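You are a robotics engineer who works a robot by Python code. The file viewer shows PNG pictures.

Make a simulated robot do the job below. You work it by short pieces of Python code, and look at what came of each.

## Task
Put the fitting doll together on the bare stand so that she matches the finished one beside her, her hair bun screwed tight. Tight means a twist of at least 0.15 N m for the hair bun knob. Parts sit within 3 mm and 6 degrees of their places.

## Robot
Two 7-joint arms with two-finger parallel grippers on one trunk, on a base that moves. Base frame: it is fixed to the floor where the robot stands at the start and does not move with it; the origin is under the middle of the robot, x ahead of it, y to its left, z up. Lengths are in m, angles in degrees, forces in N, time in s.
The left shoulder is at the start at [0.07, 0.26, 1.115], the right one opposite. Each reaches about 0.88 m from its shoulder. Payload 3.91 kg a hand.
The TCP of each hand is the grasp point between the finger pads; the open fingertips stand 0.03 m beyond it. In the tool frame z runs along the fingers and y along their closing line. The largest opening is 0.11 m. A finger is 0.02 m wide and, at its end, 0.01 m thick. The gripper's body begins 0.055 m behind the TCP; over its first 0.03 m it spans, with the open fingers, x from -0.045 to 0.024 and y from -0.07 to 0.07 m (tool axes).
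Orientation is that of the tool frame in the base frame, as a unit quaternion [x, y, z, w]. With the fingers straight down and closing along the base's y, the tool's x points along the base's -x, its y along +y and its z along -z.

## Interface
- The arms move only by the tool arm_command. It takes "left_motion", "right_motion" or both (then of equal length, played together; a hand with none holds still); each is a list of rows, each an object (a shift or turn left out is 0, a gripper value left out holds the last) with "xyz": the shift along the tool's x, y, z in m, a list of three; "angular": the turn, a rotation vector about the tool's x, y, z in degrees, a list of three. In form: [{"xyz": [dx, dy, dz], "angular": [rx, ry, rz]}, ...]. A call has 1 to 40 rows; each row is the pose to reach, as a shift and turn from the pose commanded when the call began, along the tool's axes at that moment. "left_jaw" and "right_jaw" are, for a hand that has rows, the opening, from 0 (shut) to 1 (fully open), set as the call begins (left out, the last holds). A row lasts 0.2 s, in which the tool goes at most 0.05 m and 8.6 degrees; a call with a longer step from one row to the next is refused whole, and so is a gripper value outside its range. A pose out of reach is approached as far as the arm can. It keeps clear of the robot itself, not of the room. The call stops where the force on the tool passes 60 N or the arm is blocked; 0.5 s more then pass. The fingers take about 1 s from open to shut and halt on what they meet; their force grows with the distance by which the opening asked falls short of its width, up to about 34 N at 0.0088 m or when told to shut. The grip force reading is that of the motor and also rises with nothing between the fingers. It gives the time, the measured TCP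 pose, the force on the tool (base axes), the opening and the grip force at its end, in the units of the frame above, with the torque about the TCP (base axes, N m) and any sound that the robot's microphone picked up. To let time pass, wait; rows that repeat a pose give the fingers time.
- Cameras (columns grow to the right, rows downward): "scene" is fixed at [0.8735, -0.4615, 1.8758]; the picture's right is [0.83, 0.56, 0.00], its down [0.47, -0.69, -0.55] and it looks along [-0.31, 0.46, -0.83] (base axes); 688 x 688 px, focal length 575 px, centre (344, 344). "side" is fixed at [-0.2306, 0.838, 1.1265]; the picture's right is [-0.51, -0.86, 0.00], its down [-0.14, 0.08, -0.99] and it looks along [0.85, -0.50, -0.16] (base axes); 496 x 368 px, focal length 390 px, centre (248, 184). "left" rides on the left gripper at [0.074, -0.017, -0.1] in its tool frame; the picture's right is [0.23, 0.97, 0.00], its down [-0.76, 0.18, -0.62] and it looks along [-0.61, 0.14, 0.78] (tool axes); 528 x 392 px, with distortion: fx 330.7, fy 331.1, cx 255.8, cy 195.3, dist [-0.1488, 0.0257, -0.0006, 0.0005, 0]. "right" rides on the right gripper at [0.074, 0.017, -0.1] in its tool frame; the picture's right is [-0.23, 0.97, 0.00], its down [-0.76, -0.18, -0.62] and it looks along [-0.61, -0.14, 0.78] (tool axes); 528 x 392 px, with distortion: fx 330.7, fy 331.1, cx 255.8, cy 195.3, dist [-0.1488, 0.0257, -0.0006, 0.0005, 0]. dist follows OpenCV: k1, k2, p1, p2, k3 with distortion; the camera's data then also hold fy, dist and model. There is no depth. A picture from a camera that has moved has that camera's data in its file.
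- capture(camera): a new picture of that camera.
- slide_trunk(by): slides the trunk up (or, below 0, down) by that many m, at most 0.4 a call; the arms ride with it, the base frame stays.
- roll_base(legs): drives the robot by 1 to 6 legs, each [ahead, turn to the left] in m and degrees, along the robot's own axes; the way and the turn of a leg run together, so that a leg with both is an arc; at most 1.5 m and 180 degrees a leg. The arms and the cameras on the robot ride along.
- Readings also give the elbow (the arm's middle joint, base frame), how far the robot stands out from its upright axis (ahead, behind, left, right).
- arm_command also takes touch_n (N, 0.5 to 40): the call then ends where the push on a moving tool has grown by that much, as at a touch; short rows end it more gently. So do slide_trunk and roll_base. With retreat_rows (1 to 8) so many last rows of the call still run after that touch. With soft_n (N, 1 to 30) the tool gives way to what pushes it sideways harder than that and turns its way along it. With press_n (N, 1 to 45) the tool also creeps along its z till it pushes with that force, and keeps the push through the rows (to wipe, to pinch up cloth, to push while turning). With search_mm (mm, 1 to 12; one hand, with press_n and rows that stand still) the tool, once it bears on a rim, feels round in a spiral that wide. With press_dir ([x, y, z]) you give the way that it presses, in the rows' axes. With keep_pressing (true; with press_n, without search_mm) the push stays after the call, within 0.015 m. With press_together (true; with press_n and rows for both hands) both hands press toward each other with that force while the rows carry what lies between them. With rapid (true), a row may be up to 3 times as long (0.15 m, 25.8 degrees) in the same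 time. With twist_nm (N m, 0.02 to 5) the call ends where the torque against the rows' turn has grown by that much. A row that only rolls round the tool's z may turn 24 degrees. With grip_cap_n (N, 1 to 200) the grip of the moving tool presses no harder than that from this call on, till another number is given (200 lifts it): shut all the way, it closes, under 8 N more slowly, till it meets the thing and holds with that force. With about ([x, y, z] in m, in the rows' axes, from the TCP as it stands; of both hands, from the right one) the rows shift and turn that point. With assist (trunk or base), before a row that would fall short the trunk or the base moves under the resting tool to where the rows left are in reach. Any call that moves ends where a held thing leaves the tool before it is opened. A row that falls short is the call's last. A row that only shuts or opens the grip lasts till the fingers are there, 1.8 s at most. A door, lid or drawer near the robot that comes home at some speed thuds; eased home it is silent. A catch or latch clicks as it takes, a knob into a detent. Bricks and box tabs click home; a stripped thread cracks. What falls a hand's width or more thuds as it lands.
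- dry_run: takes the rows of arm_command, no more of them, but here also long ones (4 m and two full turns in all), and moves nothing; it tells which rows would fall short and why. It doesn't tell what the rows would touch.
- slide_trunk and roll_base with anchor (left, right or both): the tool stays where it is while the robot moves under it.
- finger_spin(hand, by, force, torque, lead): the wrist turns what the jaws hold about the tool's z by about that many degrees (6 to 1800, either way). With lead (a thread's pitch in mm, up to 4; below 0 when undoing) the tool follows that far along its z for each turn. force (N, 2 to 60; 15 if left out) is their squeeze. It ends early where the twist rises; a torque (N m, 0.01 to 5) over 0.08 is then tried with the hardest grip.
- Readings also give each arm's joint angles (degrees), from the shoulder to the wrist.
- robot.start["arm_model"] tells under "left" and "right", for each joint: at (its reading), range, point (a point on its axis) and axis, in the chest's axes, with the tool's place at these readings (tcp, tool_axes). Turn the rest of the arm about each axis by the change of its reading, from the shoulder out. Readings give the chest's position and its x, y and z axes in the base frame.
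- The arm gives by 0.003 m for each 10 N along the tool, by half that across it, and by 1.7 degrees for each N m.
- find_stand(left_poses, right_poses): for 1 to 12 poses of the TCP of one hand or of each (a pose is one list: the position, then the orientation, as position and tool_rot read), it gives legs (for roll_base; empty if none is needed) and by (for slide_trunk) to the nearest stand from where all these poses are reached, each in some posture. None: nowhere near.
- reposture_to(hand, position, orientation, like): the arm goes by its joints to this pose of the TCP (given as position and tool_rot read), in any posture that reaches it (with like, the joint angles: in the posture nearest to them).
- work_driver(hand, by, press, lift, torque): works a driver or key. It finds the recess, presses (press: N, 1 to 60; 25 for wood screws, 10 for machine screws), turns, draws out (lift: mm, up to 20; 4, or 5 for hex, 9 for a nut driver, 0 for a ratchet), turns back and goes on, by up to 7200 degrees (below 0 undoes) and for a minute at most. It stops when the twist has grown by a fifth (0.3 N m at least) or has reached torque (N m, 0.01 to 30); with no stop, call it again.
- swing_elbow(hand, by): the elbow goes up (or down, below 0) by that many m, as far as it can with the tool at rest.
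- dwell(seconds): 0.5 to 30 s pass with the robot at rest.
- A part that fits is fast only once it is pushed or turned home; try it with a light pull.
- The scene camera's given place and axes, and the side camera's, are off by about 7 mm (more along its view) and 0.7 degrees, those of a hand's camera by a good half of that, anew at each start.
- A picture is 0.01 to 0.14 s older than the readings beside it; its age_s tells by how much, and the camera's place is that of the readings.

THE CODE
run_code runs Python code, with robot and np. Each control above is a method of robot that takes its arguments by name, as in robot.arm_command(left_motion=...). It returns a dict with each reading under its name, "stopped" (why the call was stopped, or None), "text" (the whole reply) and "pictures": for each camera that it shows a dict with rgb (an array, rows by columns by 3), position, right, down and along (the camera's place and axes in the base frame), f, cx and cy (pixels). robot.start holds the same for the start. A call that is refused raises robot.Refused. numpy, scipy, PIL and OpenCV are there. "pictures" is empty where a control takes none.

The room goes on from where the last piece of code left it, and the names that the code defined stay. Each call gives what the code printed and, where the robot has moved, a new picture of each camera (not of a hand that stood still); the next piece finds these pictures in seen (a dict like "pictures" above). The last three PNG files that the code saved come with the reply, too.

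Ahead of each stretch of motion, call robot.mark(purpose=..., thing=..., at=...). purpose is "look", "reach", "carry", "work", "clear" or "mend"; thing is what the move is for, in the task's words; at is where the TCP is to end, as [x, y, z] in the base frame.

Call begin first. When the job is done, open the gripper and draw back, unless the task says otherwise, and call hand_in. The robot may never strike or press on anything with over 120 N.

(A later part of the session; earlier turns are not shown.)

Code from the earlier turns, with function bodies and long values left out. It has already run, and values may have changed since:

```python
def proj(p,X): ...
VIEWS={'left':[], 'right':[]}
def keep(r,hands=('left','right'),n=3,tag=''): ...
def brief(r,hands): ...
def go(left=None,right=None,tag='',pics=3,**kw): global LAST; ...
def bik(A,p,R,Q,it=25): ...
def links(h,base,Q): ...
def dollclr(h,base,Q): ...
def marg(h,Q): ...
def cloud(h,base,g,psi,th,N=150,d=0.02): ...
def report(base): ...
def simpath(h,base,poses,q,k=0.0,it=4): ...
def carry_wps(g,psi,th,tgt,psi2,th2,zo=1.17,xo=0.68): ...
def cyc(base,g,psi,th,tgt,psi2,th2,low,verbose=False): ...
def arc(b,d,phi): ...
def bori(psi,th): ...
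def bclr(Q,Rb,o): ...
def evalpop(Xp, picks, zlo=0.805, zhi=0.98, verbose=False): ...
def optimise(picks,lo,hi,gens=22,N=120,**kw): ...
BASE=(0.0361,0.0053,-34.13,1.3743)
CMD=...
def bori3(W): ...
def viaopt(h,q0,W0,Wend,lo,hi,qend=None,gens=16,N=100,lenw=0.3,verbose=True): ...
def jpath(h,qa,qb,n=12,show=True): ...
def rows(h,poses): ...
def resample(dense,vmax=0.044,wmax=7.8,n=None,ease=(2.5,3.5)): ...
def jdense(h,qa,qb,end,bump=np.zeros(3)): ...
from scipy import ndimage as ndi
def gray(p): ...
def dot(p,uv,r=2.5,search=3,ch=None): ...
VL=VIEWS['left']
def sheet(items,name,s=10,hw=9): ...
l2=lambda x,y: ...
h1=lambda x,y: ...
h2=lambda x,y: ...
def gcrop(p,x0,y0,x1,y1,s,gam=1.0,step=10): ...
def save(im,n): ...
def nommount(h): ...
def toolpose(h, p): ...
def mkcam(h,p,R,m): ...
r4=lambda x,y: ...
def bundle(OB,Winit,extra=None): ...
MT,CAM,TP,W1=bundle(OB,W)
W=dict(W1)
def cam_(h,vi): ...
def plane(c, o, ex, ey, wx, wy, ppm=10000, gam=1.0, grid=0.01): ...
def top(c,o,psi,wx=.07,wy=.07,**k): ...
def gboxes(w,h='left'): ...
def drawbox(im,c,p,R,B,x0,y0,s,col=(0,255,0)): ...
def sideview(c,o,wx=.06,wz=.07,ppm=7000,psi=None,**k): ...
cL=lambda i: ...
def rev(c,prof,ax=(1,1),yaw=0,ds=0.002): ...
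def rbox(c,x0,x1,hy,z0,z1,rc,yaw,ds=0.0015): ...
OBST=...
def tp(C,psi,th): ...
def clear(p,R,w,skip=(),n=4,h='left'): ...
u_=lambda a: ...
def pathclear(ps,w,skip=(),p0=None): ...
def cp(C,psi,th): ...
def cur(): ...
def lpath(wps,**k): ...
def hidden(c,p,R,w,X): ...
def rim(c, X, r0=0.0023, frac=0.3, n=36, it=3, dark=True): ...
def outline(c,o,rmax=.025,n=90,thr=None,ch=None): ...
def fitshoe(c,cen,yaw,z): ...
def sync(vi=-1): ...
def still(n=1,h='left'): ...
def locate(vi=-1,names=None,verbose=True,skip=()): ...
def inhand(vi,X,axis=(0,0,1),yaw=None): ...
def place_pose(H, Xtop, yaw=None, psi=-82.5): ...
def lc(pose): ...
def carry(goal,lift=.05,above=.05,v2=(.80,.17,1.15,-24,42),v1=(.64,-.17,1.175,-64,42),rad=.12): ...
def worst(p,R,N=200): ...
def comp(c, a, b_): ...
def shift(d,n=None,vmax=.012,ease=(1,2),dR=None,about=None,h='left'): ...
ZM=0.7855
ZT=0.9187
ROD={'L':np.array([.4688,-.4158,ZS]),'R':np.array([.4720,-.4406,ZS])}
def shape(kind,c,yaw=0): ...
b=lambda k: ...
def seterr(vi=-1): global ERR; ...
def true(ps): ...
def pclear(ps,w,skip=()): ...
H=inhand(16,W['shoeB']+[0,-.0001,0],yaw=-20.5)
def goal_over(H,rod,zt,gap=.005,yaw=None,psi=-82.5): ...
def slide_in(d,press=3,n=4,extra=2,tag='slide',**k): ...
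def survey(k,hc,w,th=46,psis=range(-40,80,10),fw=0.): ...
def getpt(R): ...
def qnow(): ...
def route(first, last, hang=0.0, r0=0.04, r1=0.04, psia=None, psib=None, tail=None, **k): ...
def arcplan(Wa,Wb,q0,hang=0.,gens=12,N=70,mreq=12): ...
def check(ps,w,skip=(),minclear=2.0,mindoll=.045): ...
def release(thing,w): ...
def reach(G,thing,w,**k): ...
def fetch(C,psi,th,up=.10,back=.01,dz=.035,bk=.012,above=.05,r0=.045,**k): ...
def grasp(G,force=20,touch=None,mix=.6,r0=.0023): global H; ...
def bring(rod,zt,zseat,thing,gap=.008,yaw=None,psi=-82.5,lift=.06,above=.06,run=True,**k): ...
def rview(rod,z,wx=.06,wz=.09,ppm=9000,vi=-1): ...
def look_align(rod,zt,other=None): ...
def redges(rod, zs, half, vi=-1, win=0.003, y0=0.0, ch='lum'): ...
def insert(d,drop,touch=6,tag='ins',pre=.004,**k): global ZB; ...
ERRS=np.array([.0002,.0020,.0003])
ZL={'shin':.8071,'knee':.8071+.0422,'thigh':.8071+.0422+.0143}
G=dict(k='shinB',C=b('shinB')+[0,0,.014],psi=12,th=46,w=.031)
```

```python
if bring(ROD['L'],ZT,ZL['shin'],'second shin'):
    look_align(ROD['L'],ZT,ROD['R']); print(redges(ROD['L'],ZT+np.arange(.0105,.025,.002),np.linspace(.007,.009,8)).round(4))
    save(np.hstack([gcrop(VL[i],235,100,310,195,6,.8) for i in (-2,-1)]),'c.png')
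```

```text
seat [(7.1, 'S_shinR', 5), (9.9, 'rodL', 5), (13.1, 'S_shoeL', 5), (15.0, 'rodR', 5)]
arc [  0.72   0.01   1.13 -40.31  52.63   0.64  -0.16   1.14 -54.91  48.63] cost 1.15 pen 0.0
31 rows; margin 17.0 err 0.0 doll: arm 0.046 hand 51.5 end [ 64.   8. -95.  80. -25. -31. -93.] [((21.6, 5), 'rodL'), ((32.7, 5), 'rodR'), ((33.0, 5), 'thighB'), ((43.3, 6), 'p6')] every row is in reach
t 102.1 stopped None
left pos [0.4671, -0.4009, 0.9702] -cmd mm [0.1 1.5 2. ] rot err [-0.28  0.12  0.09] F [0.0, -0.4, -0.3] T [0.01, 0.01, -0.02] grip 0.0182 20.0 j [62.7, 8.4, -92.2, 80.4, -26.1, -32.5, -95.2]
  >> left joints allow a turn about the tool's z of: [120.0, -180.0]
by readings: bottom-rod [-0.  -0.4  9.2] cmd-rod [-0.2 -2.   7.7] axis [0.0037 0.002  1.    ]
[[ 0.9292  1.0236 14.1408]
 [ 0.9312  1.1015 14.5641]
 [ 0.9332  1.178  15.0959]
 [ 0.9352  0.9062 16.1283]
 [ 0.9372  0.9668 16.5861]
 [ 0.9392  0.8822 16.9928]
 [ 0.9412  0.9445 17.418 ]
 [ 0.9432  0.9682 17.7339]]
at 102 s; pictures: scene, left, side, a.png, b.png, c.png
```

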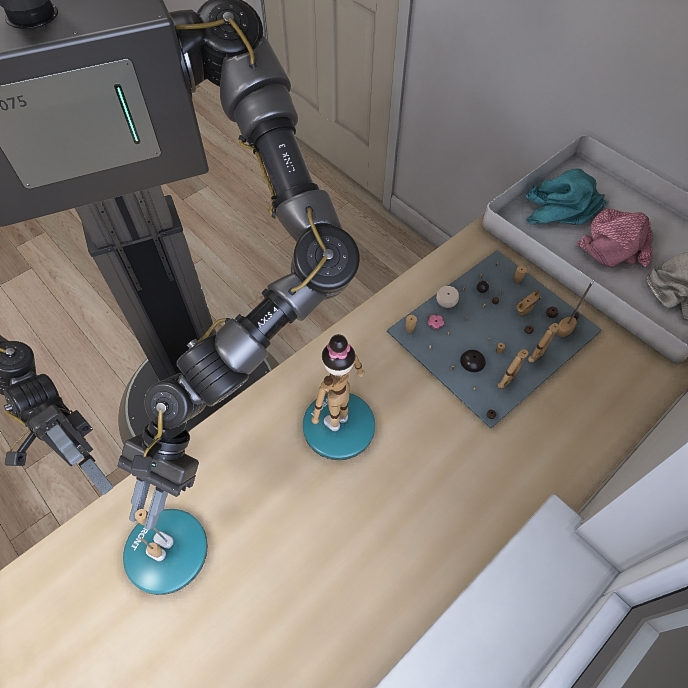

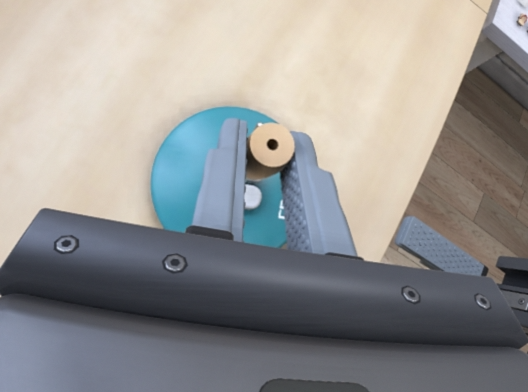

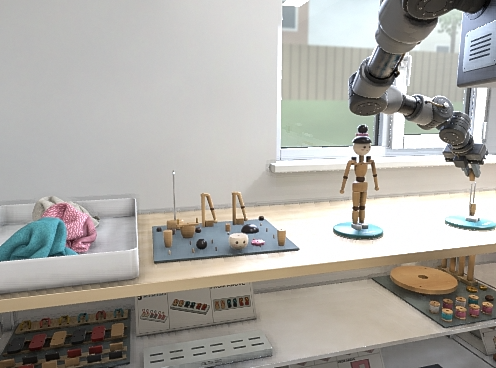

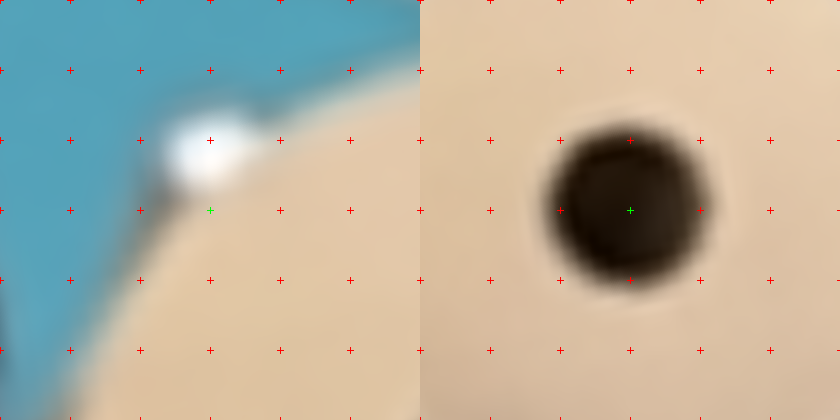

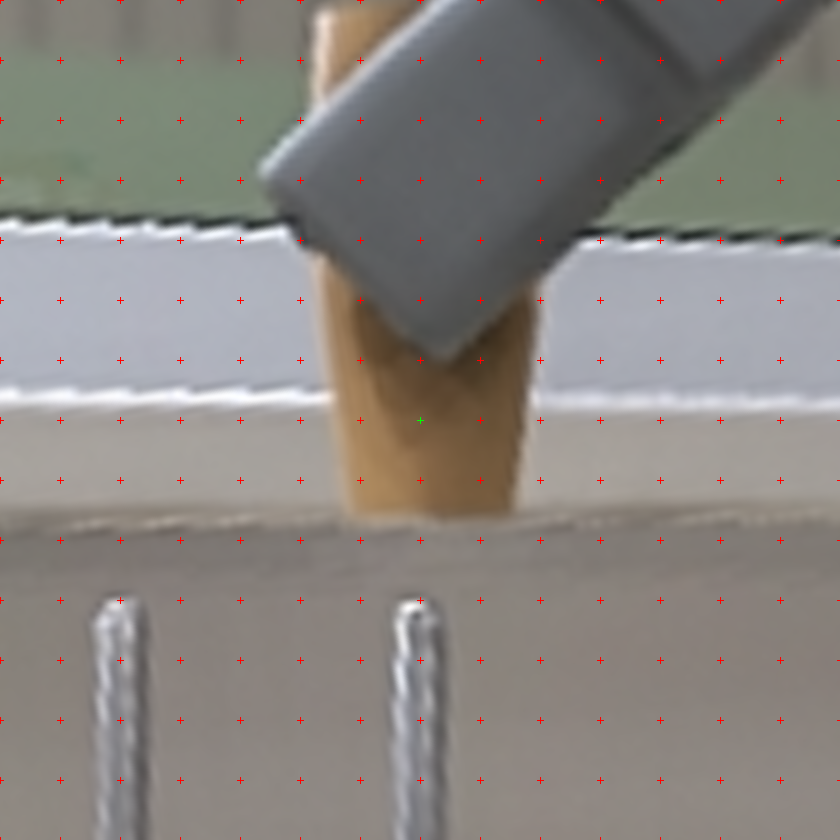

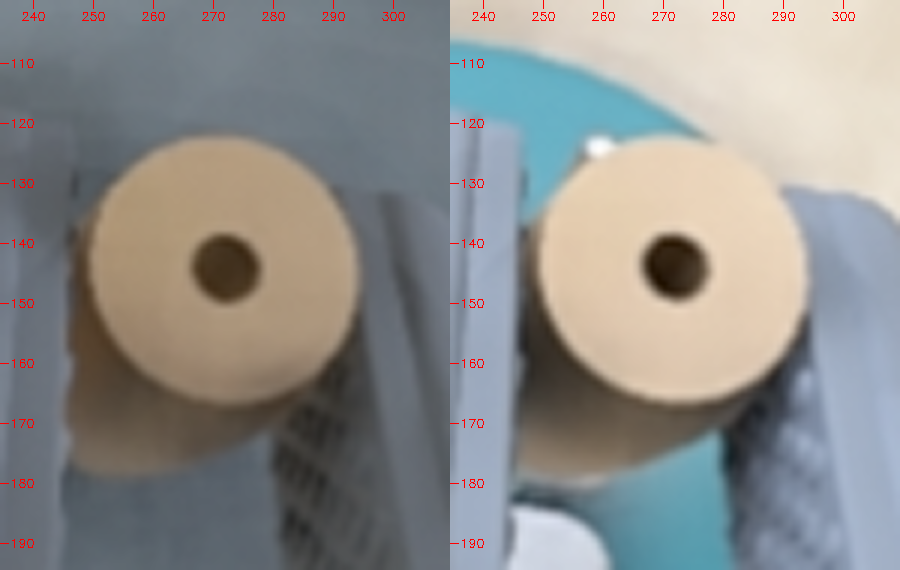

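```python
p,R=CMD['left']; Q,E=simpath('left',BASE,[(p-[0,0,z],R) for z in np.arange(0,.125,.02)],qnow()); print(dollclr('left',BASE,Q))
r=insert([0.0002,-.0006],ZT+.007-ZL['shin']+.0025); save(rview(ROD['L'],ZB+.015,.07,.07,12000),'b.png')
```

```text
[0.0418 0.0356 0.0313 0.0291 0.0294 0.0324 0.0383]
t 107.9 stopped None
left pos [0.4681, -0.4016, 0.8499] -cmd mm [0.9 1.4 2.8] rot err [-0.28  0.12  0.09] F [0.5, 1.3, 3.7] T [-0.05, 0.0, 0.01] grip 0.0182 20.1 j [53.3, 2.1, -99.4, 58.8, -10.5, -20.5, -105.9]
  >> left joints allow a turn about the tool's z of: [110.0, -160.0]
top [ 0.4698 -0.4167  0.8497] bottom z 0.8079 axis [0.0033 0.0033 1.    ]
at 108 s; pictures: scene, left, side, b.png
```

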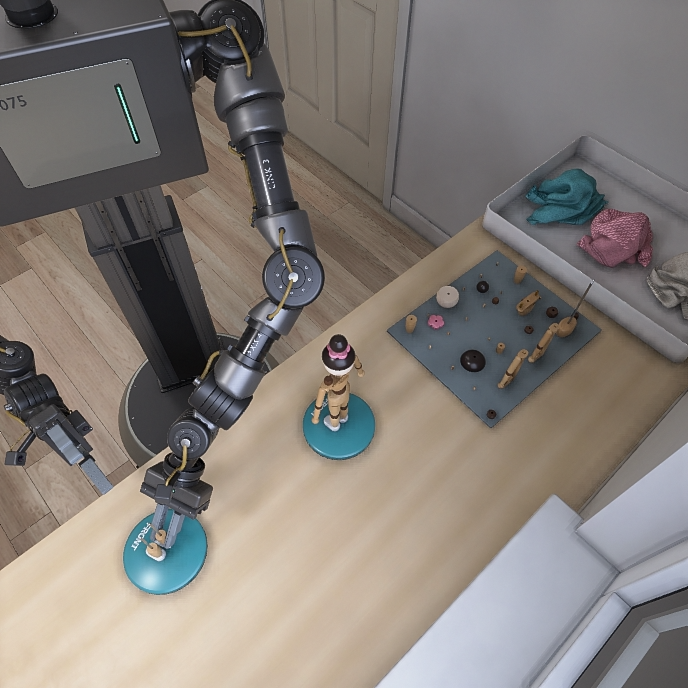

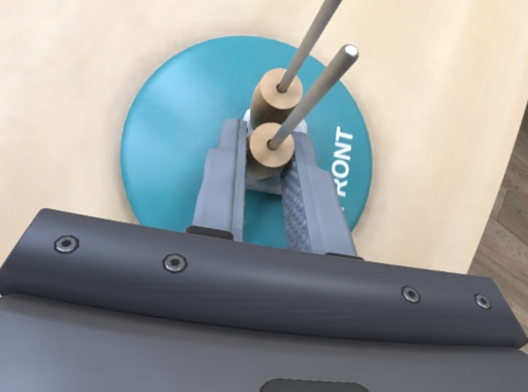

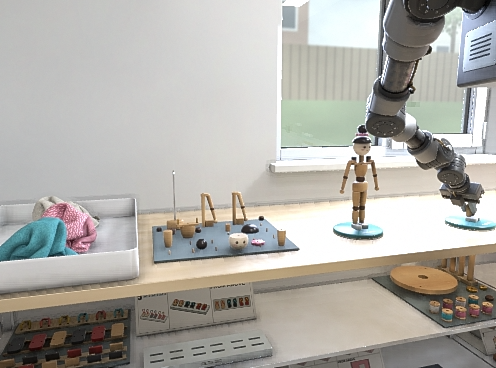

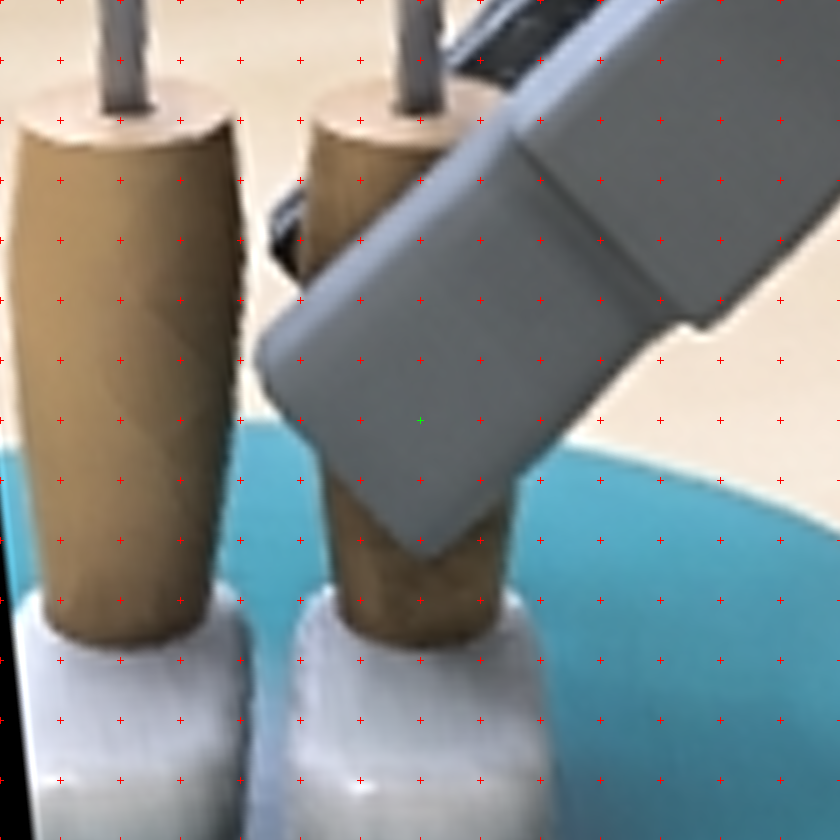

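```python
OBST['S_shinL']=shape('shin',[*ROD['L'][:2],ZL['shin']])
for k in ('arm1','arm2'):
    OBST[k]=shape('arm',W[k]-[0,0,.006],-106.5); OBST['post'+k[-1]]=np.vstack([rev(b(k),[(0,.006),(W[k][2]-.006-ZM,.006)]),rbox(b(k),0,.03,.006,0,.018,.001,-106.5)])
for k,hc,w in (('kneeA',.002,.029),('kneeB',.002,.029),('thighA',.022,.035),('thighB',.022,.035)):
    print(k); survey(k,hc,w,psis=range(-50,50,10))
release('second shin',.031)
r=robot.swing_elbow(hand='left',by=0.02); LAST=r; brief(r,['left']); print(dollclr('left',BASE,qnow()),r['chest position'])
```

```text
kneeA
-50 [(-6.6, 'chest', 6), (28.2, 'thighB', 1)] margin None
-40 [(-2.6, 'chest', 0), (30.2, 'thighB', 1)] margin None
-30 [(-2.1, 'chest', 3), (31.6, 'capA', 1)] margin 18.0
-20 [(-4.7, 'chest', 3), (32.0, 'capA', 1)] margin 36.0
-10 [(-7.2, 'chest', 3), (31.7, 'capA', 1)] margin 45.0
0 [(-7.3, 'chest', 3), (30.9, 'post2', 5)] margin 50.0
10 [(-7.4, 'chest', 3), (28.7, 'post2', 5)] margin 53.0
20 [(-6.5, 'chest', 3), (27.9, 'post2', 5)] margin 54.0
30 [(-2.0, 'chest', 3), (28.7, 'post2', 5)] margin 53.0
40 [(1.4, 'chest', 3), (27.5, 'neck', 1)] margin 49.0
kneeB
-50 [(-15.6, 'arm1', 0), (4.1, 'post1', 0)] margin 35.0
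-40 [(-5.6, 'arm1', 0), (17.3, 'post1', 0)] margin 45.0
-30 [(4.2, 'arm1', 0), (27.9, 'post1', 0)] margin 52.0
-20 [(13.9, 'arm1', 0), (36.0, 'post1', 0)] margin 56.0
-10 [(23.5, 'arm1', 0), (38.0, 'p8', 3)] margin 58.0
0 [(32.6, 'arm1', 3), (35.0, 'p8', 3)] margin 58.0
10 [(33.7, 'p8', 3), (36.7, 'arm1', 3)] margin 57.0
20 [(33.8, 'p8', 3), (36.2, 'arm1', 2)] margin 53.0
30 [(34.3, 'arm1', 2), (35.0, 'p8', 3)] margin 48.0
40 [(33.5, 'arm1', 2), (37.9, 'p8', 3)] margin 39.0
thighA
-50 [(24.7, 'flower', 2), (36.9, 'p5', 2)] margin 51.0
-40 [(23.9, 'flower', 2), (35.3, 'p5', 2)] margin 47.0
-30 [(24.3, 'flower', 2), (33.7, 'p5', 2)] margin 43.0
-20 [(25.9, 'flower', 2), (32.5, 'p5', 2)] margin 41.0
-10 [(28.4, 'flower', 2), (32.6, 'p5', 2)] margin 39.0
0 [(31.0, 'flower', 2), (34.0, 'p5', 2)] margin 39.0
10 [(33.8, 'flower', 2), (35.8, 'p5', 2)] margin 35.0
20 [(36.9, 'flower', 2), (37.7, 'p5', 2)] margin 33.0
30 [(40.0, 'p5', 2), (40.2, 'flower', 2)] margin 30.0
40 [(42.7, 'flower', 2), (43.0, 'p5', 2)] margin 24.0
thighB
-50 [(-1.3, 'tray', 0), (37.7, 'pB', 5)] margin None
-40 [(-1.9, 'tray', 0), (35.8, 'pB', 5)] margin None
-30 [(3.6, 'tray', 0), (34.0, 'pB', 5)] margin 20.0
-20 [(14.9, 'tray', 0), (32.9, 'pB', 5)] margin 39.0
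-10 [(27.2, 'tray', 0), (33.1, 'pB', 5)] margin 47.0
0 [(34.6, 'pB', 5), (39.5, 'tray', 0)] margin 54.0
10 [(36.2, 'pB', 5), (37.7, 'chest', 5)] margin 56.0
20 [(36.8, 'chest', 5), (38.0, 'pB', 5)] margin 63.0
30 [(36.4, 'bun', 1), (37.5, 'chest', 5)] margin 65.0
40 [(34.7, 'bun', 1), (39.4, 'chest', 5)] margin 64.0
t 108.9 stopped None
left pos [0.468, -0.4011, 0.8488] -cmd mm [0.8 1.9 1.7] rot err [-0.28  0.12  0.09] F [-0.7, -0.3, -0.2] T [0.01, 0.0, -0.02] grip 0.0315 0.0 j [53.2, 2.1, -99.5, 58.6, -10.4, -20.4, -106.0]
  >> left joints allow a turn about the tool's z of: [110.0, -160.0]
t 109.7 stopped None
left pos [0.4673, -0.402, 0.8482] -cmd mm [0.1 1.  1.1] rot err [-0.35  0.04  0.12] F [-0.6, 0.0, -0.6] T [-0.01, 0.03, 0.03] grip 0.0315 0.0 j [58.1, 0.8, -110.5, 59.2, -7.2, -19.4, -95.5]
[0.0374] [0.0349, 0.0039, 1.3701]
at 110 s; pictures: scene, left, side
```

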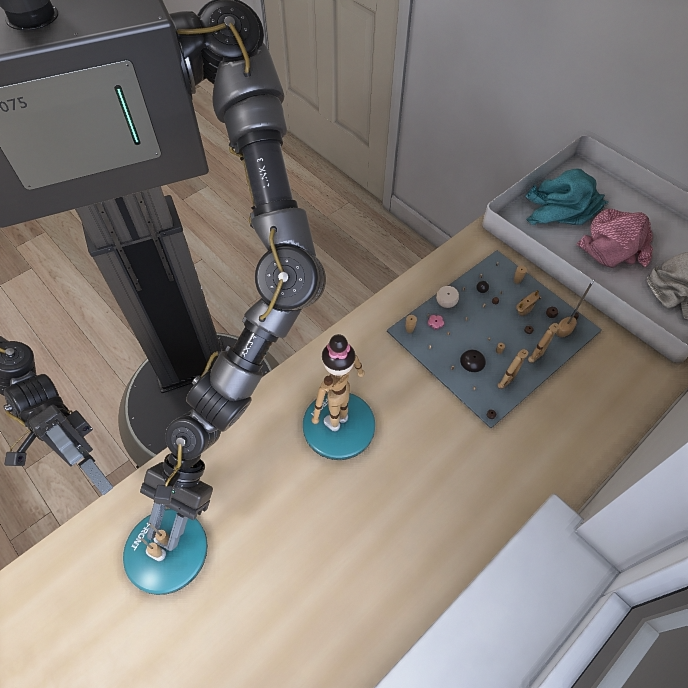

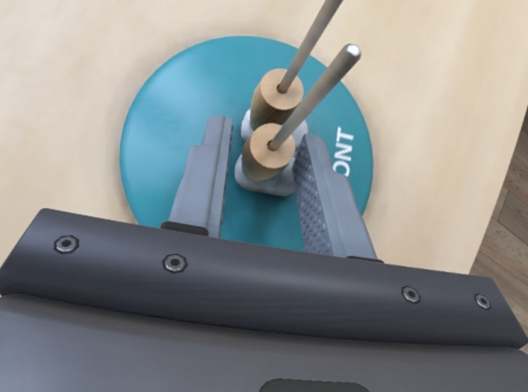

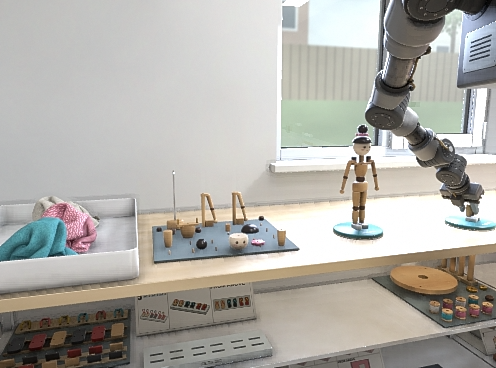

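```python
def rebase():
    global BASE
    cpos=LAST['chest position']; ax=LAST['chest axes'][0]; BASE=(cpos[0],cpos[1],float(np.degrees(np.arctan2(ax[1],ax[0]))),cpos[2]); return BASE
print(rebase())
survey('kneeA',.002,.028,psis=range(45,80,5)); print(); survey('kneeA',.002,.028,th=33,psis=range(-30,80,15))
p,R=CMD['left']; Q,E=simpath('left',BASE,[(p+[0,0,z],R) for z in np.arange(0,.15,.02)],qnow()); print(dollclr('left',BASE,Q))
```

```text
(0.0349, 0.0039, -34.1302333429949, 1.3701)
45 [(3.1, 'chest', 3), (22.4, 'neck', 1)] margin 48.0
50 [(4.1, 'chest', 3), (16.6, 'arm2', 0)] margin 45.0
55 [(4.9, 'chest', 3), (10.9, 'arm2', 0)] margin 40.0
60 [(5.4, 'arm2', 0), (6.3, 'chest', 3)] margin 36.0
65 [(1.1, 'arm2', 0), (8.1, 'chest', 3)] margin 30.0
70 [(-2.5, 'arm2', 0), (10.1, 'post2', 0)] margin 18.0
75 [(-6.5, 'arm2', 0), (5.0, 'post2', 0)] margin None

-30 [(7.7, 'chest', 0), (31.2, 'pelvis', 2)] margin 24.0
-15 [(5.1, 'chest', 3), (31.5, 'pelvis', 2)] margin 39.0
0 [(0.3, 'chest', 3), (28.6, 'post2', 5)] margin 46.0
15 [(-3.0, 'chest', 3), (26.8, 'post2', 5)] margin 48.0
30 [(-1.5, 'chest', 3), (23.0, 'arm2', 0)] margin 48.0
45 [(3.1, 'chest', 3), (10.0, 'arm2', 0)] margin 44.0
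60 [(1.1, 'arm2', 0), (2.3, 'post2', 0)] margin 34.0
75 [(-8.2, 'arm2', 0), (-5.9, 'post2', 0)] margin None
[0.0379 0.0347 0.0348 0.0379 0.0434 0.0509 0.06   0.0704]
at 110 s; pictures: none, as the robot has not moved
```

```python
import functools
_check=check
def check(ps,w,skip=(),minclear=2.0,mindoll=.03): rebase(); return _check(ps,w,skip,minclear,mindoll)
ERR=ERRS.copy()
G=dict(k='kneeB',C=b('kneeB')+[0,0,.0025],psi=0,th=46,w=.0315,fov=.04)
if reach(G,'first knee bead',.0315,up=.14,dz=.03): ok=grasp(G)
```

```text
arc [  0.61  -0.23   1.12 -51.6   40.3    0.76   0.01   1.12 -32.82  41.93] cost 0.87 pen 0.001
27 rows; margin 16.0 err 0.0 doll: arm 0.033 hand 55.1 end [  53.   53. -102.   72.   -6.  -41.  -55.] [((5.4, 5), 'S_shinL'), ((10.4, 5), 'S_shinR'), ((12.5, 5), 'rodL'), ((17.7, 5), 'rodR')] every row is in reach
t 115.5 stopped None
left pos [0.8237, 0.1486, 0.8477] -cmd mm [1.4 1.6 1.3] rot err [-0.11  0.2  -0.04] F [-0.2, -0.2, 0.7] T [0.03, 0.01, -0.01] grip 0.0315 0.0 j [54.3, 53.3, -105.1, 71.7, -6.6, -40.4, -52.8]
  >> left joints allow a turn about the tool's z of: [150.0, -360.0]
view 34 shift [-0.5 -0.1 -0.1] [-0.  0. -0.] true-cmd [0.9 2.5 0.6] [-0.12  0.22 -0.06] {'kneeB': [-0.0, 0.0]}
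5 [((7.2, 5), 'kneeB'), ((31.5, 3), 'arm1'), ((35.4, 3), 'p8'), ((46.3, 3), 'post1')]
t 116.9 stopped None
left pos [0.8343, 0.1475, 0.8159] -cmd mm [0.1 0.8 0.1] rot err [-0.11  0.2  -0.04] F [0.2, 0.4, 1.0] T [0.06, -0.02, 0.0] grip 0.0315 0.1 j [51.4, 48.4, -105.2, 61.5, -4.3, -35.5, -52.8]
  >> left joints allow a turn about the tool's z of: [150.0, -360.0]
view 35 shift [-0.3  0.2 -0.1] [0. 0. 0.] true-cmd [-0.1  1.9 -0.1] [-0.13  0.15 -0.05] {'kneeB': [-0.0, 0.0]}
t 117.8 stopped None
left pos [0.8342, 0.1478, 0.8159] -cmd mm [0.  1.1 0.1] rot err [-0.11  0.2  -0.04] F [-1.0, 0.3, 0.8] T [0.04, 0.0, -0.01] grip 0.0186 17.4 j [51.4, 48.4, -105.3, 61.5, -4.2, -35.5, -52.8]
  >> left joints allow a turn about the tool's z of: [150.0, -360.0]
view 36 shift [0. 0. 0.] [0. 0. 0.] true-cmd [0.1 2.  0. ] [-0.11  0.13 -0.07] {}
bore moved [ 0.71 -0.59  0.  ] r 2.2 0.02
at 118 s; pictures: scene, left, side, c.png
```

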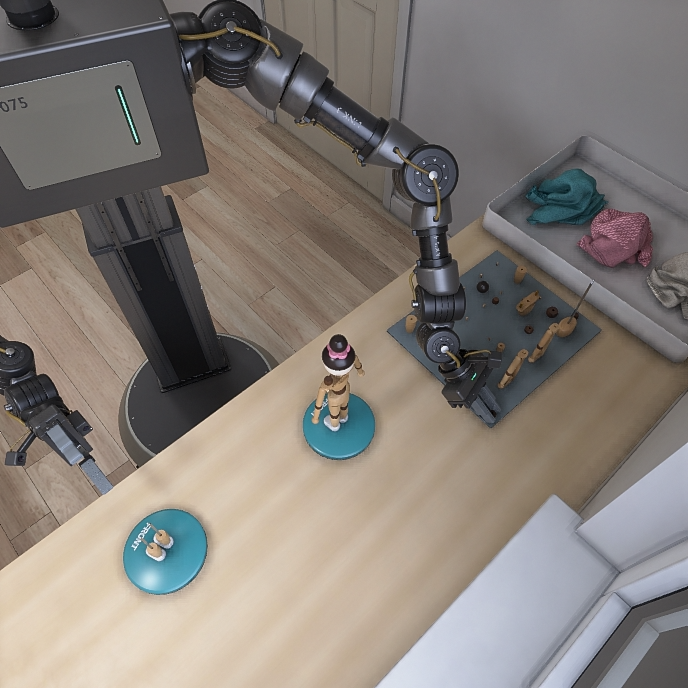

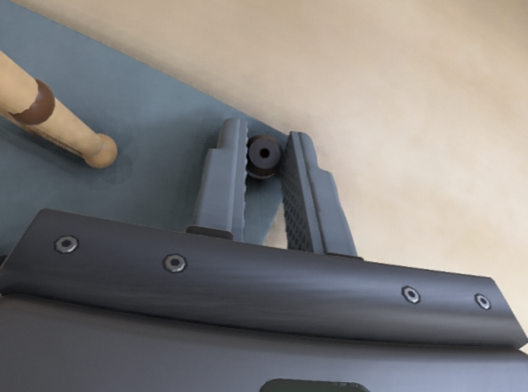

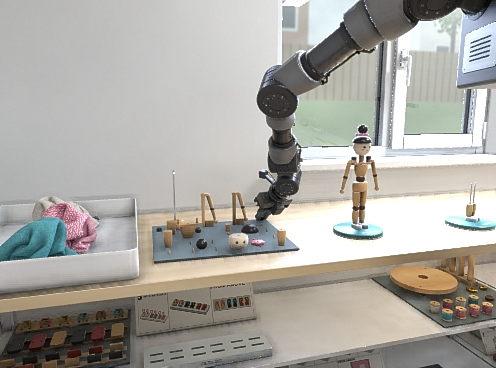

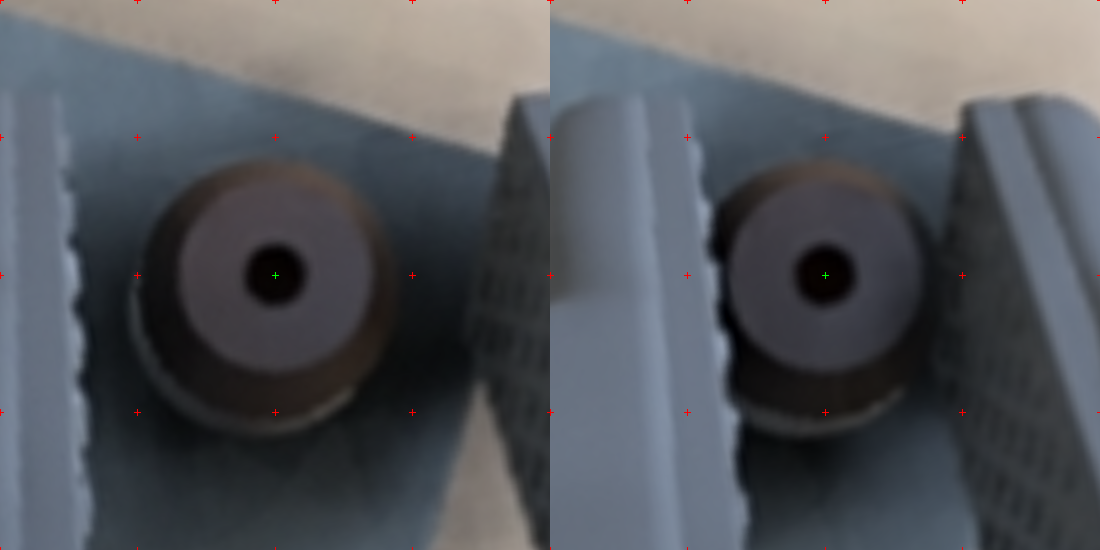

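```python
if bring(ROD['R'],ZT,ZL['knee'],'first knee bead'): look_align(ROD['R'],ZT,ROD['L'])
```

```text
seat [(4.3, 'S_shinR', 5), (10.0, 'rodR', 5), (10.1, 'rodL', 6), (15.0, 'S_shinL', 5)]
arc [  0.77   0.01   1.12 -27.15  45.35   0.65  -0.21   1.12 -50.56  43.76] cost 0.9 pen 0.0
26 rows; margin 23.0 err 0.0 doll: arm 0.063 hand 52.8 end [  68.    3. -103.   72.  -22.  -26.  -88.] [((12.3, 5), 'rodR'), ((23.9, 5), 'rodL'), ((37.8, 0), 'arm1'), ((44.1, 3), 'p8')] every row is in reach
t 123.5 stopped None
left pos [0.4694, -0.4266, 0.9567] -cmd mm [-0.6  0.1 -0. ] rot err [-0.03  0.1  -0.03] F [0.6, 0.8, 0.9] T [0.01, 0.0, -0.01] grip 0.0186 17.4 j [68.5, 3.2, -102.7, 73.4, -21.9, -26.6, -87.5]
  >> left joints allow a turn about the tool's z of: [120.0, -190.0]
by readings: bottom-rod [-0.8 -0.9  7.1] cmd-rod [-0.2 -2.   7.7] axis [-0.0004  0.0016  1.    ]
at 123 s; pictures: scene, left, side, a.png, b.png
```

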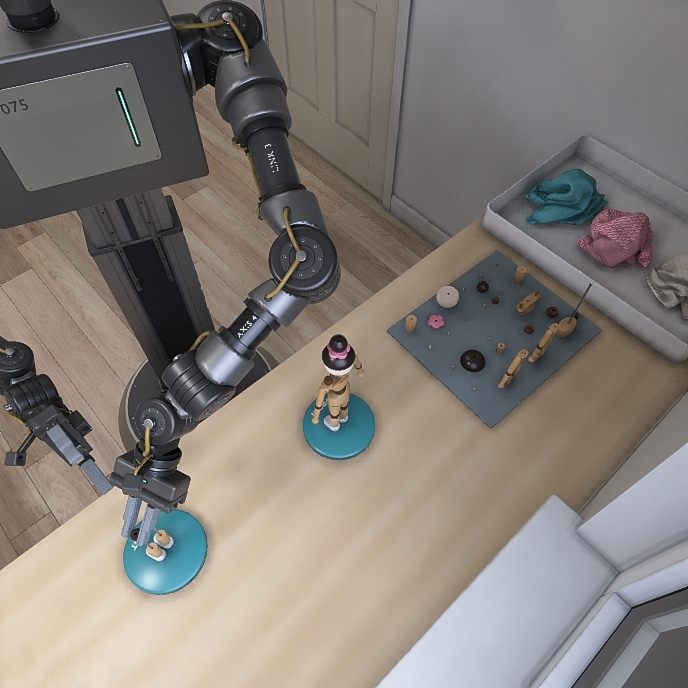

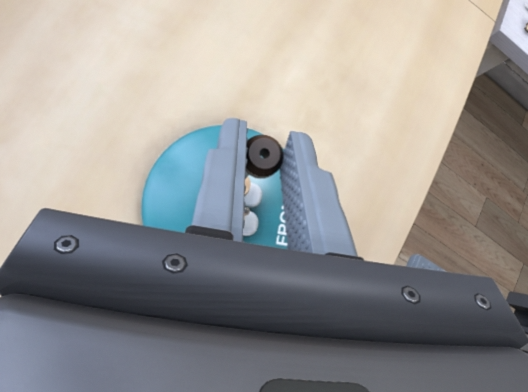

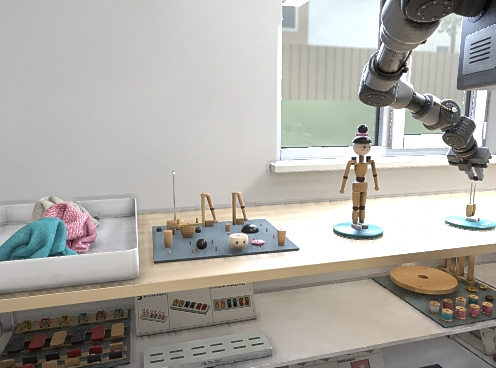

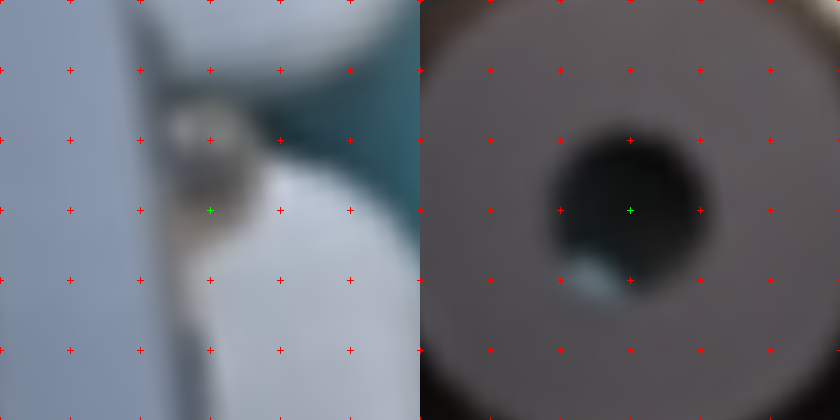

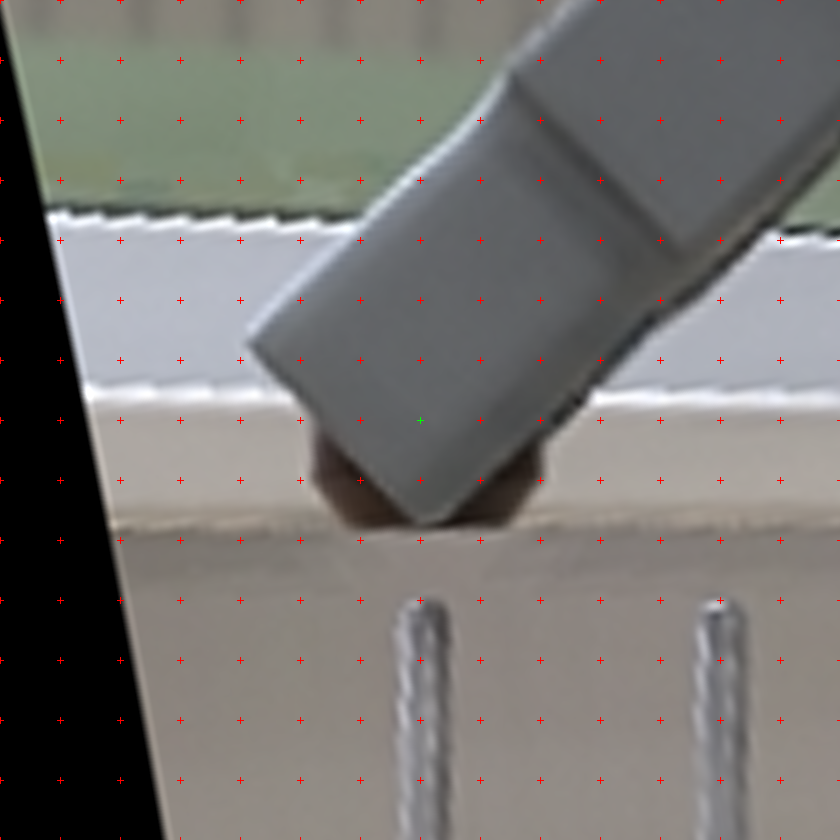

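```python
r=insert([0.0009,-.0002],ZT+.0063-ZL['knee']+.002,pre=.003); save(rview(ROD['R'],ZB+.015,.07,.07,12000),'b.png')
```

```text
t 127.7 stopped None
left pos [0.471, -0.4254, 0.8801] -cmd mm [0.1 1.5 1.1] rot err [-0.03  0.1  -0.03] F [-2.1, -0.5, 1.6] T [-0.03, 0.01, -0.01] grip 0.0183 20.0 j [61.4, -0.6, -107.0, 59.8, -13.0, -20.0, -93.8]
  >> left joints allow a turn about the tool's z of: [110.0, -180.0]
top [ 0.4728 -0.4404  0.8644] bottom z 0.85 axis [0.0003 0.0021 1.    ]
at 128 s; pictures: scene, left, side, b.png
```

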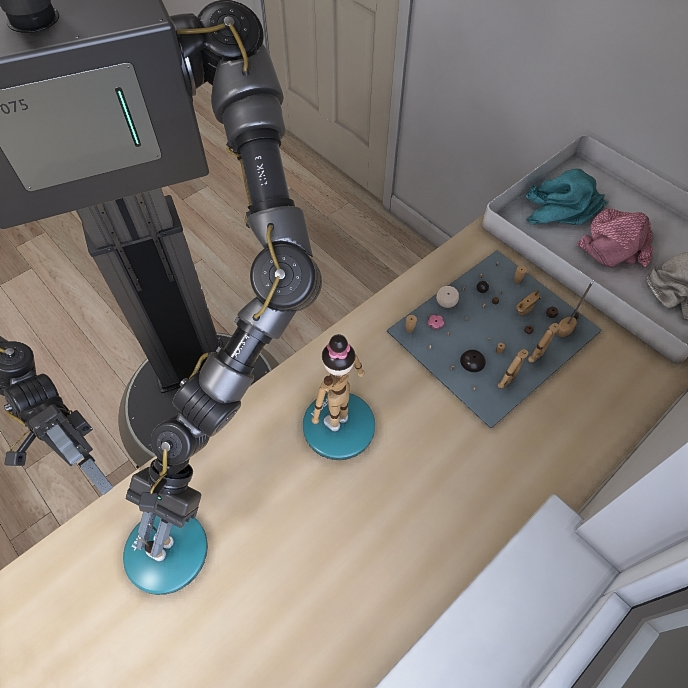

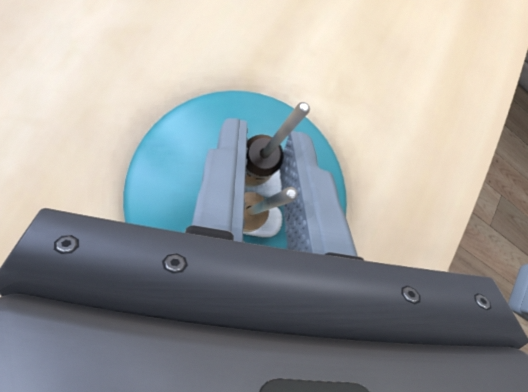

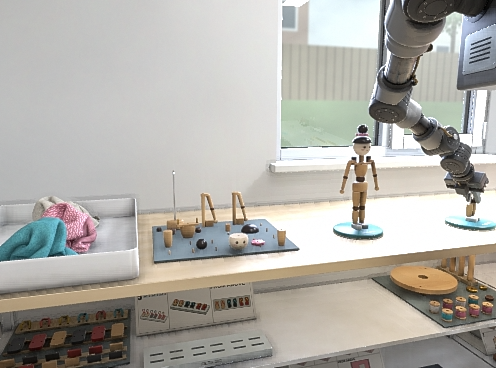

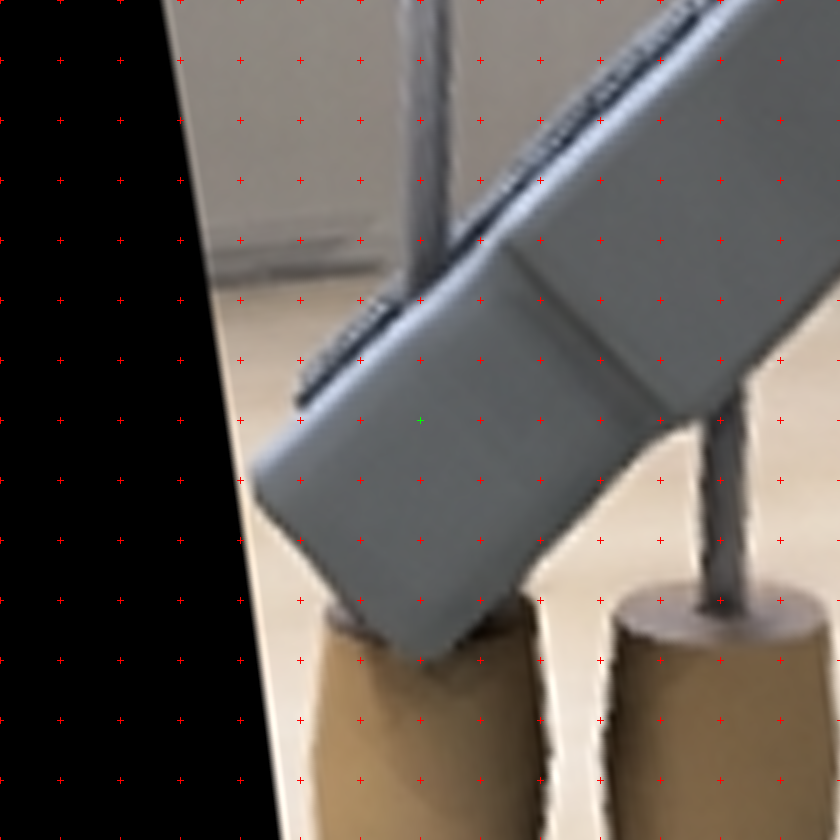

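```python
OBST['S_kneeR']=shape('knee',[*ROD['R'][:2],ZL['knee']])
release('first knee bead',.0265); ERR=ERRS.copy()
G=dict(k='kneeA',C=b('kneeA')+[0,0,.003],psi=52,th=46,w=.0265,fov=.04)
for dz in (0,.02,.04,.06,.09): print(dz,clear(*tp(G['C']+[0,0,dz],52,46),.0265,skip=('kneeA',),n=3))
ps=fetch(G['C'],G['psi'],G['th'],up=.11,dz=.06,bk=0.,above=.07); check(ps,.0265)
```

```text
t 128.4 stopped None
left pos [0.4723, -0.4247, 0.8793] -cmd mm [1.4 2.2 0.3] rot err [-0.03  0.1  -0.03] F [-0.2, 0.7, -0.1] T [0.02, -0.01, -0.01] grip 0.0264 0.1 j [61.3, -0.6, -107.0, 59.7, -13.0, -20.0, -93.9]
  >> left joints allow a turn about the tool's z of: [110.0, -180.0]
0 [(5.1, 'chest', 3), (14.5, 'arm2', 0), (19.8, 'neck', 1)]
0.02 [(10.1, 'chest', 2), (17.3, 'arm2', 0), (28.2, 'post2', 6)]
0.04 [(11.4, 'chest', 2), (26.6, 'arm2', 0), (28.2, 'post2', 6)]
0.06 [(20.1, 'chest', 2), (26.5, 'arm2', 6), (28.2, 'post2', 6)]
0.09 [(30.0, 'arm2', 6), (32.8, 'post2', 5), (40.1, 'chest', 2)]
arc [  0.66  -0.14   1.15 -49.45  41.91   0.75   0.09   1.12 -14.12  44.66] cost 1.11 pen 0.0
31 rows; margin 13.0 err 0.0 doll: arm 0.046 hand 55.3 end [  59.   58. -106.   57.  -46.  -39.    1.] [((5.8, 5), 'S_kneeR'), ((9.8, 5), 'rodR'), ((10.1, 5), 'rodL'), ((14.1, 5), 'S_shinR')] every row is in reach
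at 128 s; pictures: scene, left, side
```

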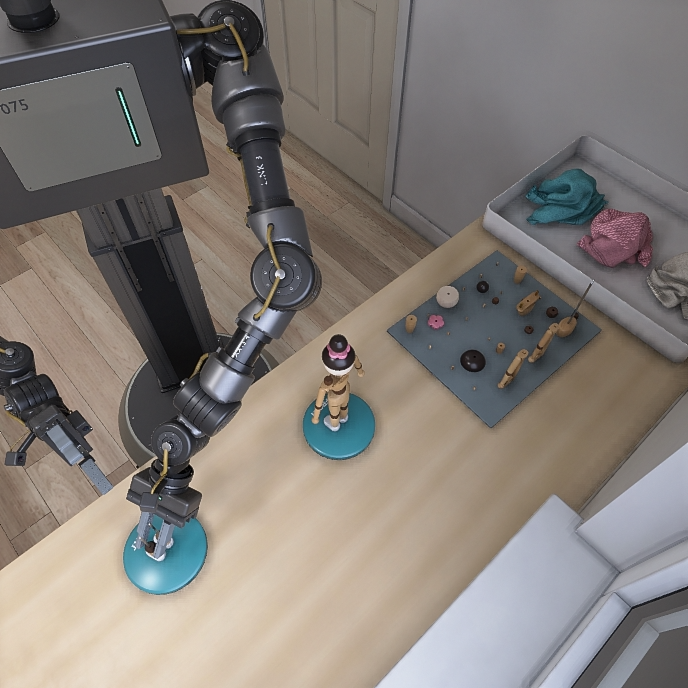

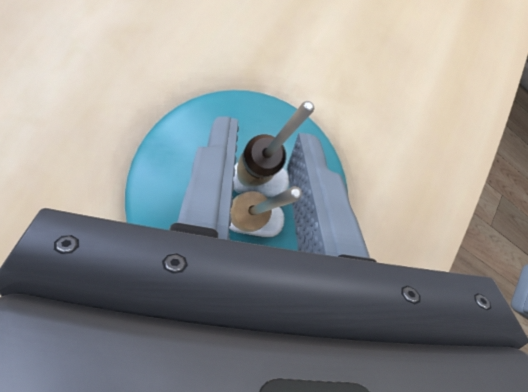

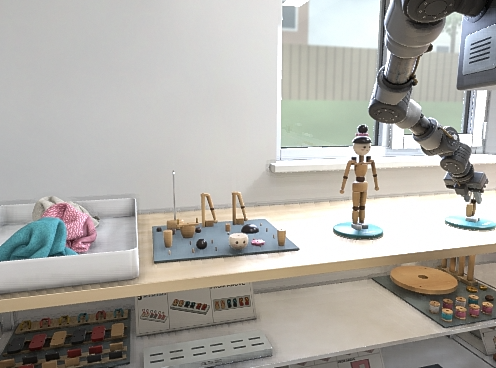

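```python
if reach(G,'second knee bead',.0265,up=.11,dz=.05,bk=0.,above=.07): ok=grasp(G,touch=5)
```

```text
arc [  0.67  -0.17   1.12 -40.77  39.31   0.75   0.01   1.12 -23.98  44.23] cost 1.1 pen 0.0
31 rows; margin 11.0 err 0.0 doll: arm 0.046 hand 54.8 end [  55.   57. -100.   55.  -45.  -40.   -3.] [((5.8, 5), 'S_kneeR'), ((9.8, 5), 'rodR'), ((10.1, 5), 'rodL'), ((14.1, 5), 'S_shinR')] every row is in reach
t 135.2 stopped None
left pos [0.8194, 0.3808, 0.8658] -cmd mm [ 0.3  4.2 -1.1] rot err [ 0.18 -0.14 -0.04] F [-0.6, -0.5, 0.1] T [-0.01, -0.03, 0.0] grip 0.0264 0.0 j [55.5, 56.5, -101.6, 53.6, -44.1, -39.2, -2.4]
  >> left joints allow a turn about the tool's z of: [190.0, -360.0]
view 40 shift [-0.5 -1.5 -0. ] [ 0.01 -0.01  0.05] true-cmd [ 0.1  2.8 -1.1] [ 0.29 -0.02 -0.04] {'chest': [0.0, 0.3], 'waist': [-0.1, -0.2], 'kneeA': [0.1, -0.1]}
7 [((4.5, 5), 'kneeA'), ((4.8, 3), 'chest'), ((14.6, 0), 'arm2'), ((19.5, 1), 'neck')]
t 137.6 stopped None
left pos [0.8194, 0.3779, 0.8169] -cmd mm [-0.   1.8 -0.5] rot err [0.18 0.09 0.04] F [0.7, -0.3, -0.1] T [0.0, 0.0, 0.02] grip 0.0264 0.0 j [49.6, 48.6, -101.7, 39.1, -37.5, -33.3, -5.6]
  >> left joints allow a turn about the tool's z of: [200.0, -360.0]
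view 41 shift [ 0.8 -1.1 -0.1] [-0.   -0.03  0.05] true-cmd [0.4 1.4 0.6] [ 0.17  0.02 -0.02] {'chest': [-0.1, 0.3], 'kneeA': [0.2, -0.3]}
t 138.6 stopped None
left pos [0.8198, 0.3782, 0.8165] -cmd mm [ 0.4  2.1 -0.9] rot err [0.18 0.09 0.04] F [-0.5, -0.6, 0.1] T [0.01, 0.02, 0.01] grip 0.0182 19.8 j [49.5, 48.5, -101.7, 38.7, -37.4, -33.1, -5.7]
  >> left joints allow a turn about the tool's z of: [200.0, -360.0]
view 42 shift [ 0.6 -1.  -0.3] [-0. -0. -0.] true-cmd [0.7 1.8 0.1] [ 0.17  0.05 -0.06] {'chest': [0.0, 0.0]}
bore moved [ 0.85 -0.58  0.  ] r 2.24 0.04
at 139 s; pictures: scene, left, side, c.png
```

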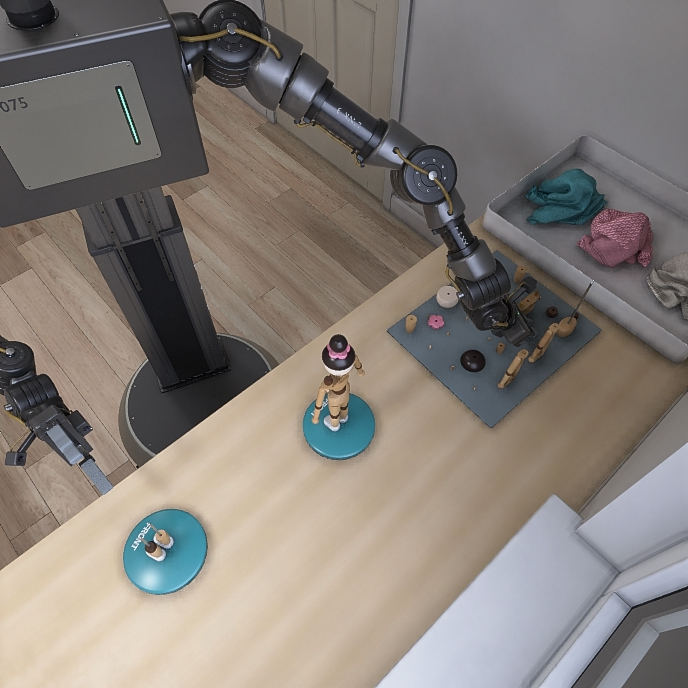

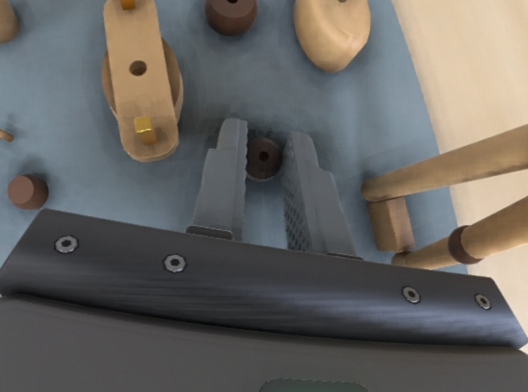

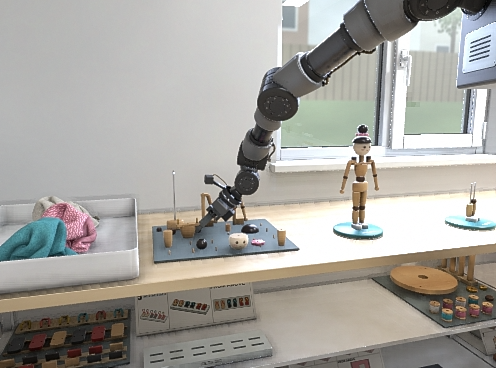

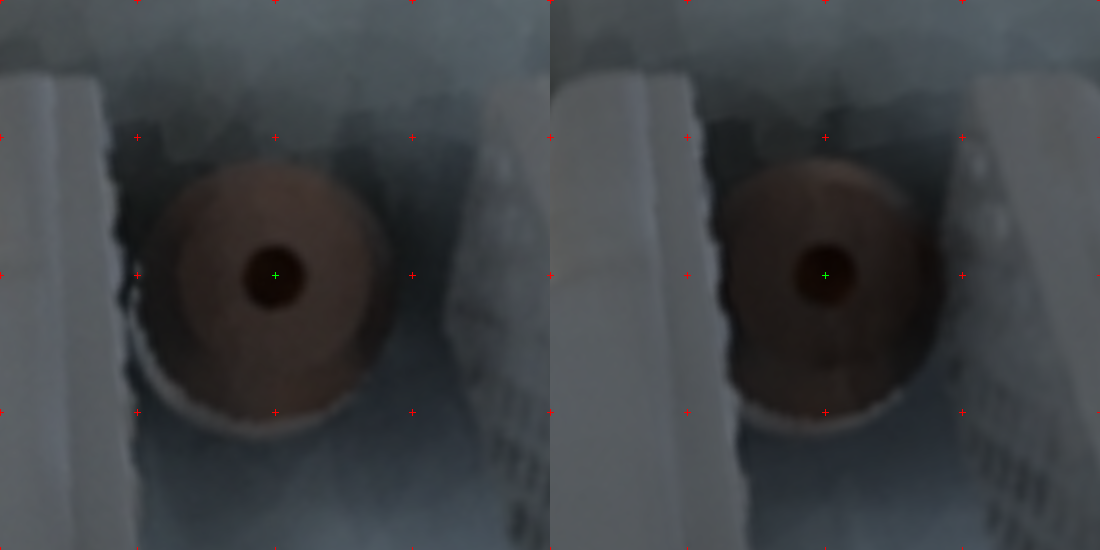

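```python
if bring(ROD['L'],ZT,ZL['knee'],'second knee bead',lift=.13): look_align(ROD['L'],ZT,ROD['R'])
```

```text
seat [(5.0, 'S_shinL', 5), (9.8, 'rodL', 5), (11.3, 'S_kneeR', 5), (14.6, 'rodR', 5)]
arc [  0.74   0.01   1.12 -24.76  44.74   0.67  -0.15   1.12 -43.61  40.08] cost 1.08 pen 0.0
31 rows; margin 14.0 err 0.0 doll: arm 0.049 hand 52.4 end [  66.    7. -100.   79.  -22.  -30.  -90.] [((11.2, 3), 'chest'), ((13.2, 5), 'rodL'), ((16.0, 0), 'arm2'), ((25.9, 5), 'rodR')] every row is in reach
t 145.2 stopped None
left pos [0.4689, -0.4006, 0.9589] -cmd mm [1.9 2.3 0.6] rot err [-0.07  0.2   0.02] F [-0.4, 0.3, 0.0] T [-0.02, 0.01, 0.0] grip 0.0182 20.0 j [66.7, 7.3, -101.2, 79.3, -21.4, -29.8, -89.9]
  >> left joints allow a turn about the tool's z of: [120.0, -200.0]
by readings: bottom-rod [1.5 0.4 7.7] cmd-rod [-0.2 -2.   7.7] axis [ 0.0027 -0.0007  1.    ]
at 145 s; pictures: scene, left, side, a.png, b.png
```

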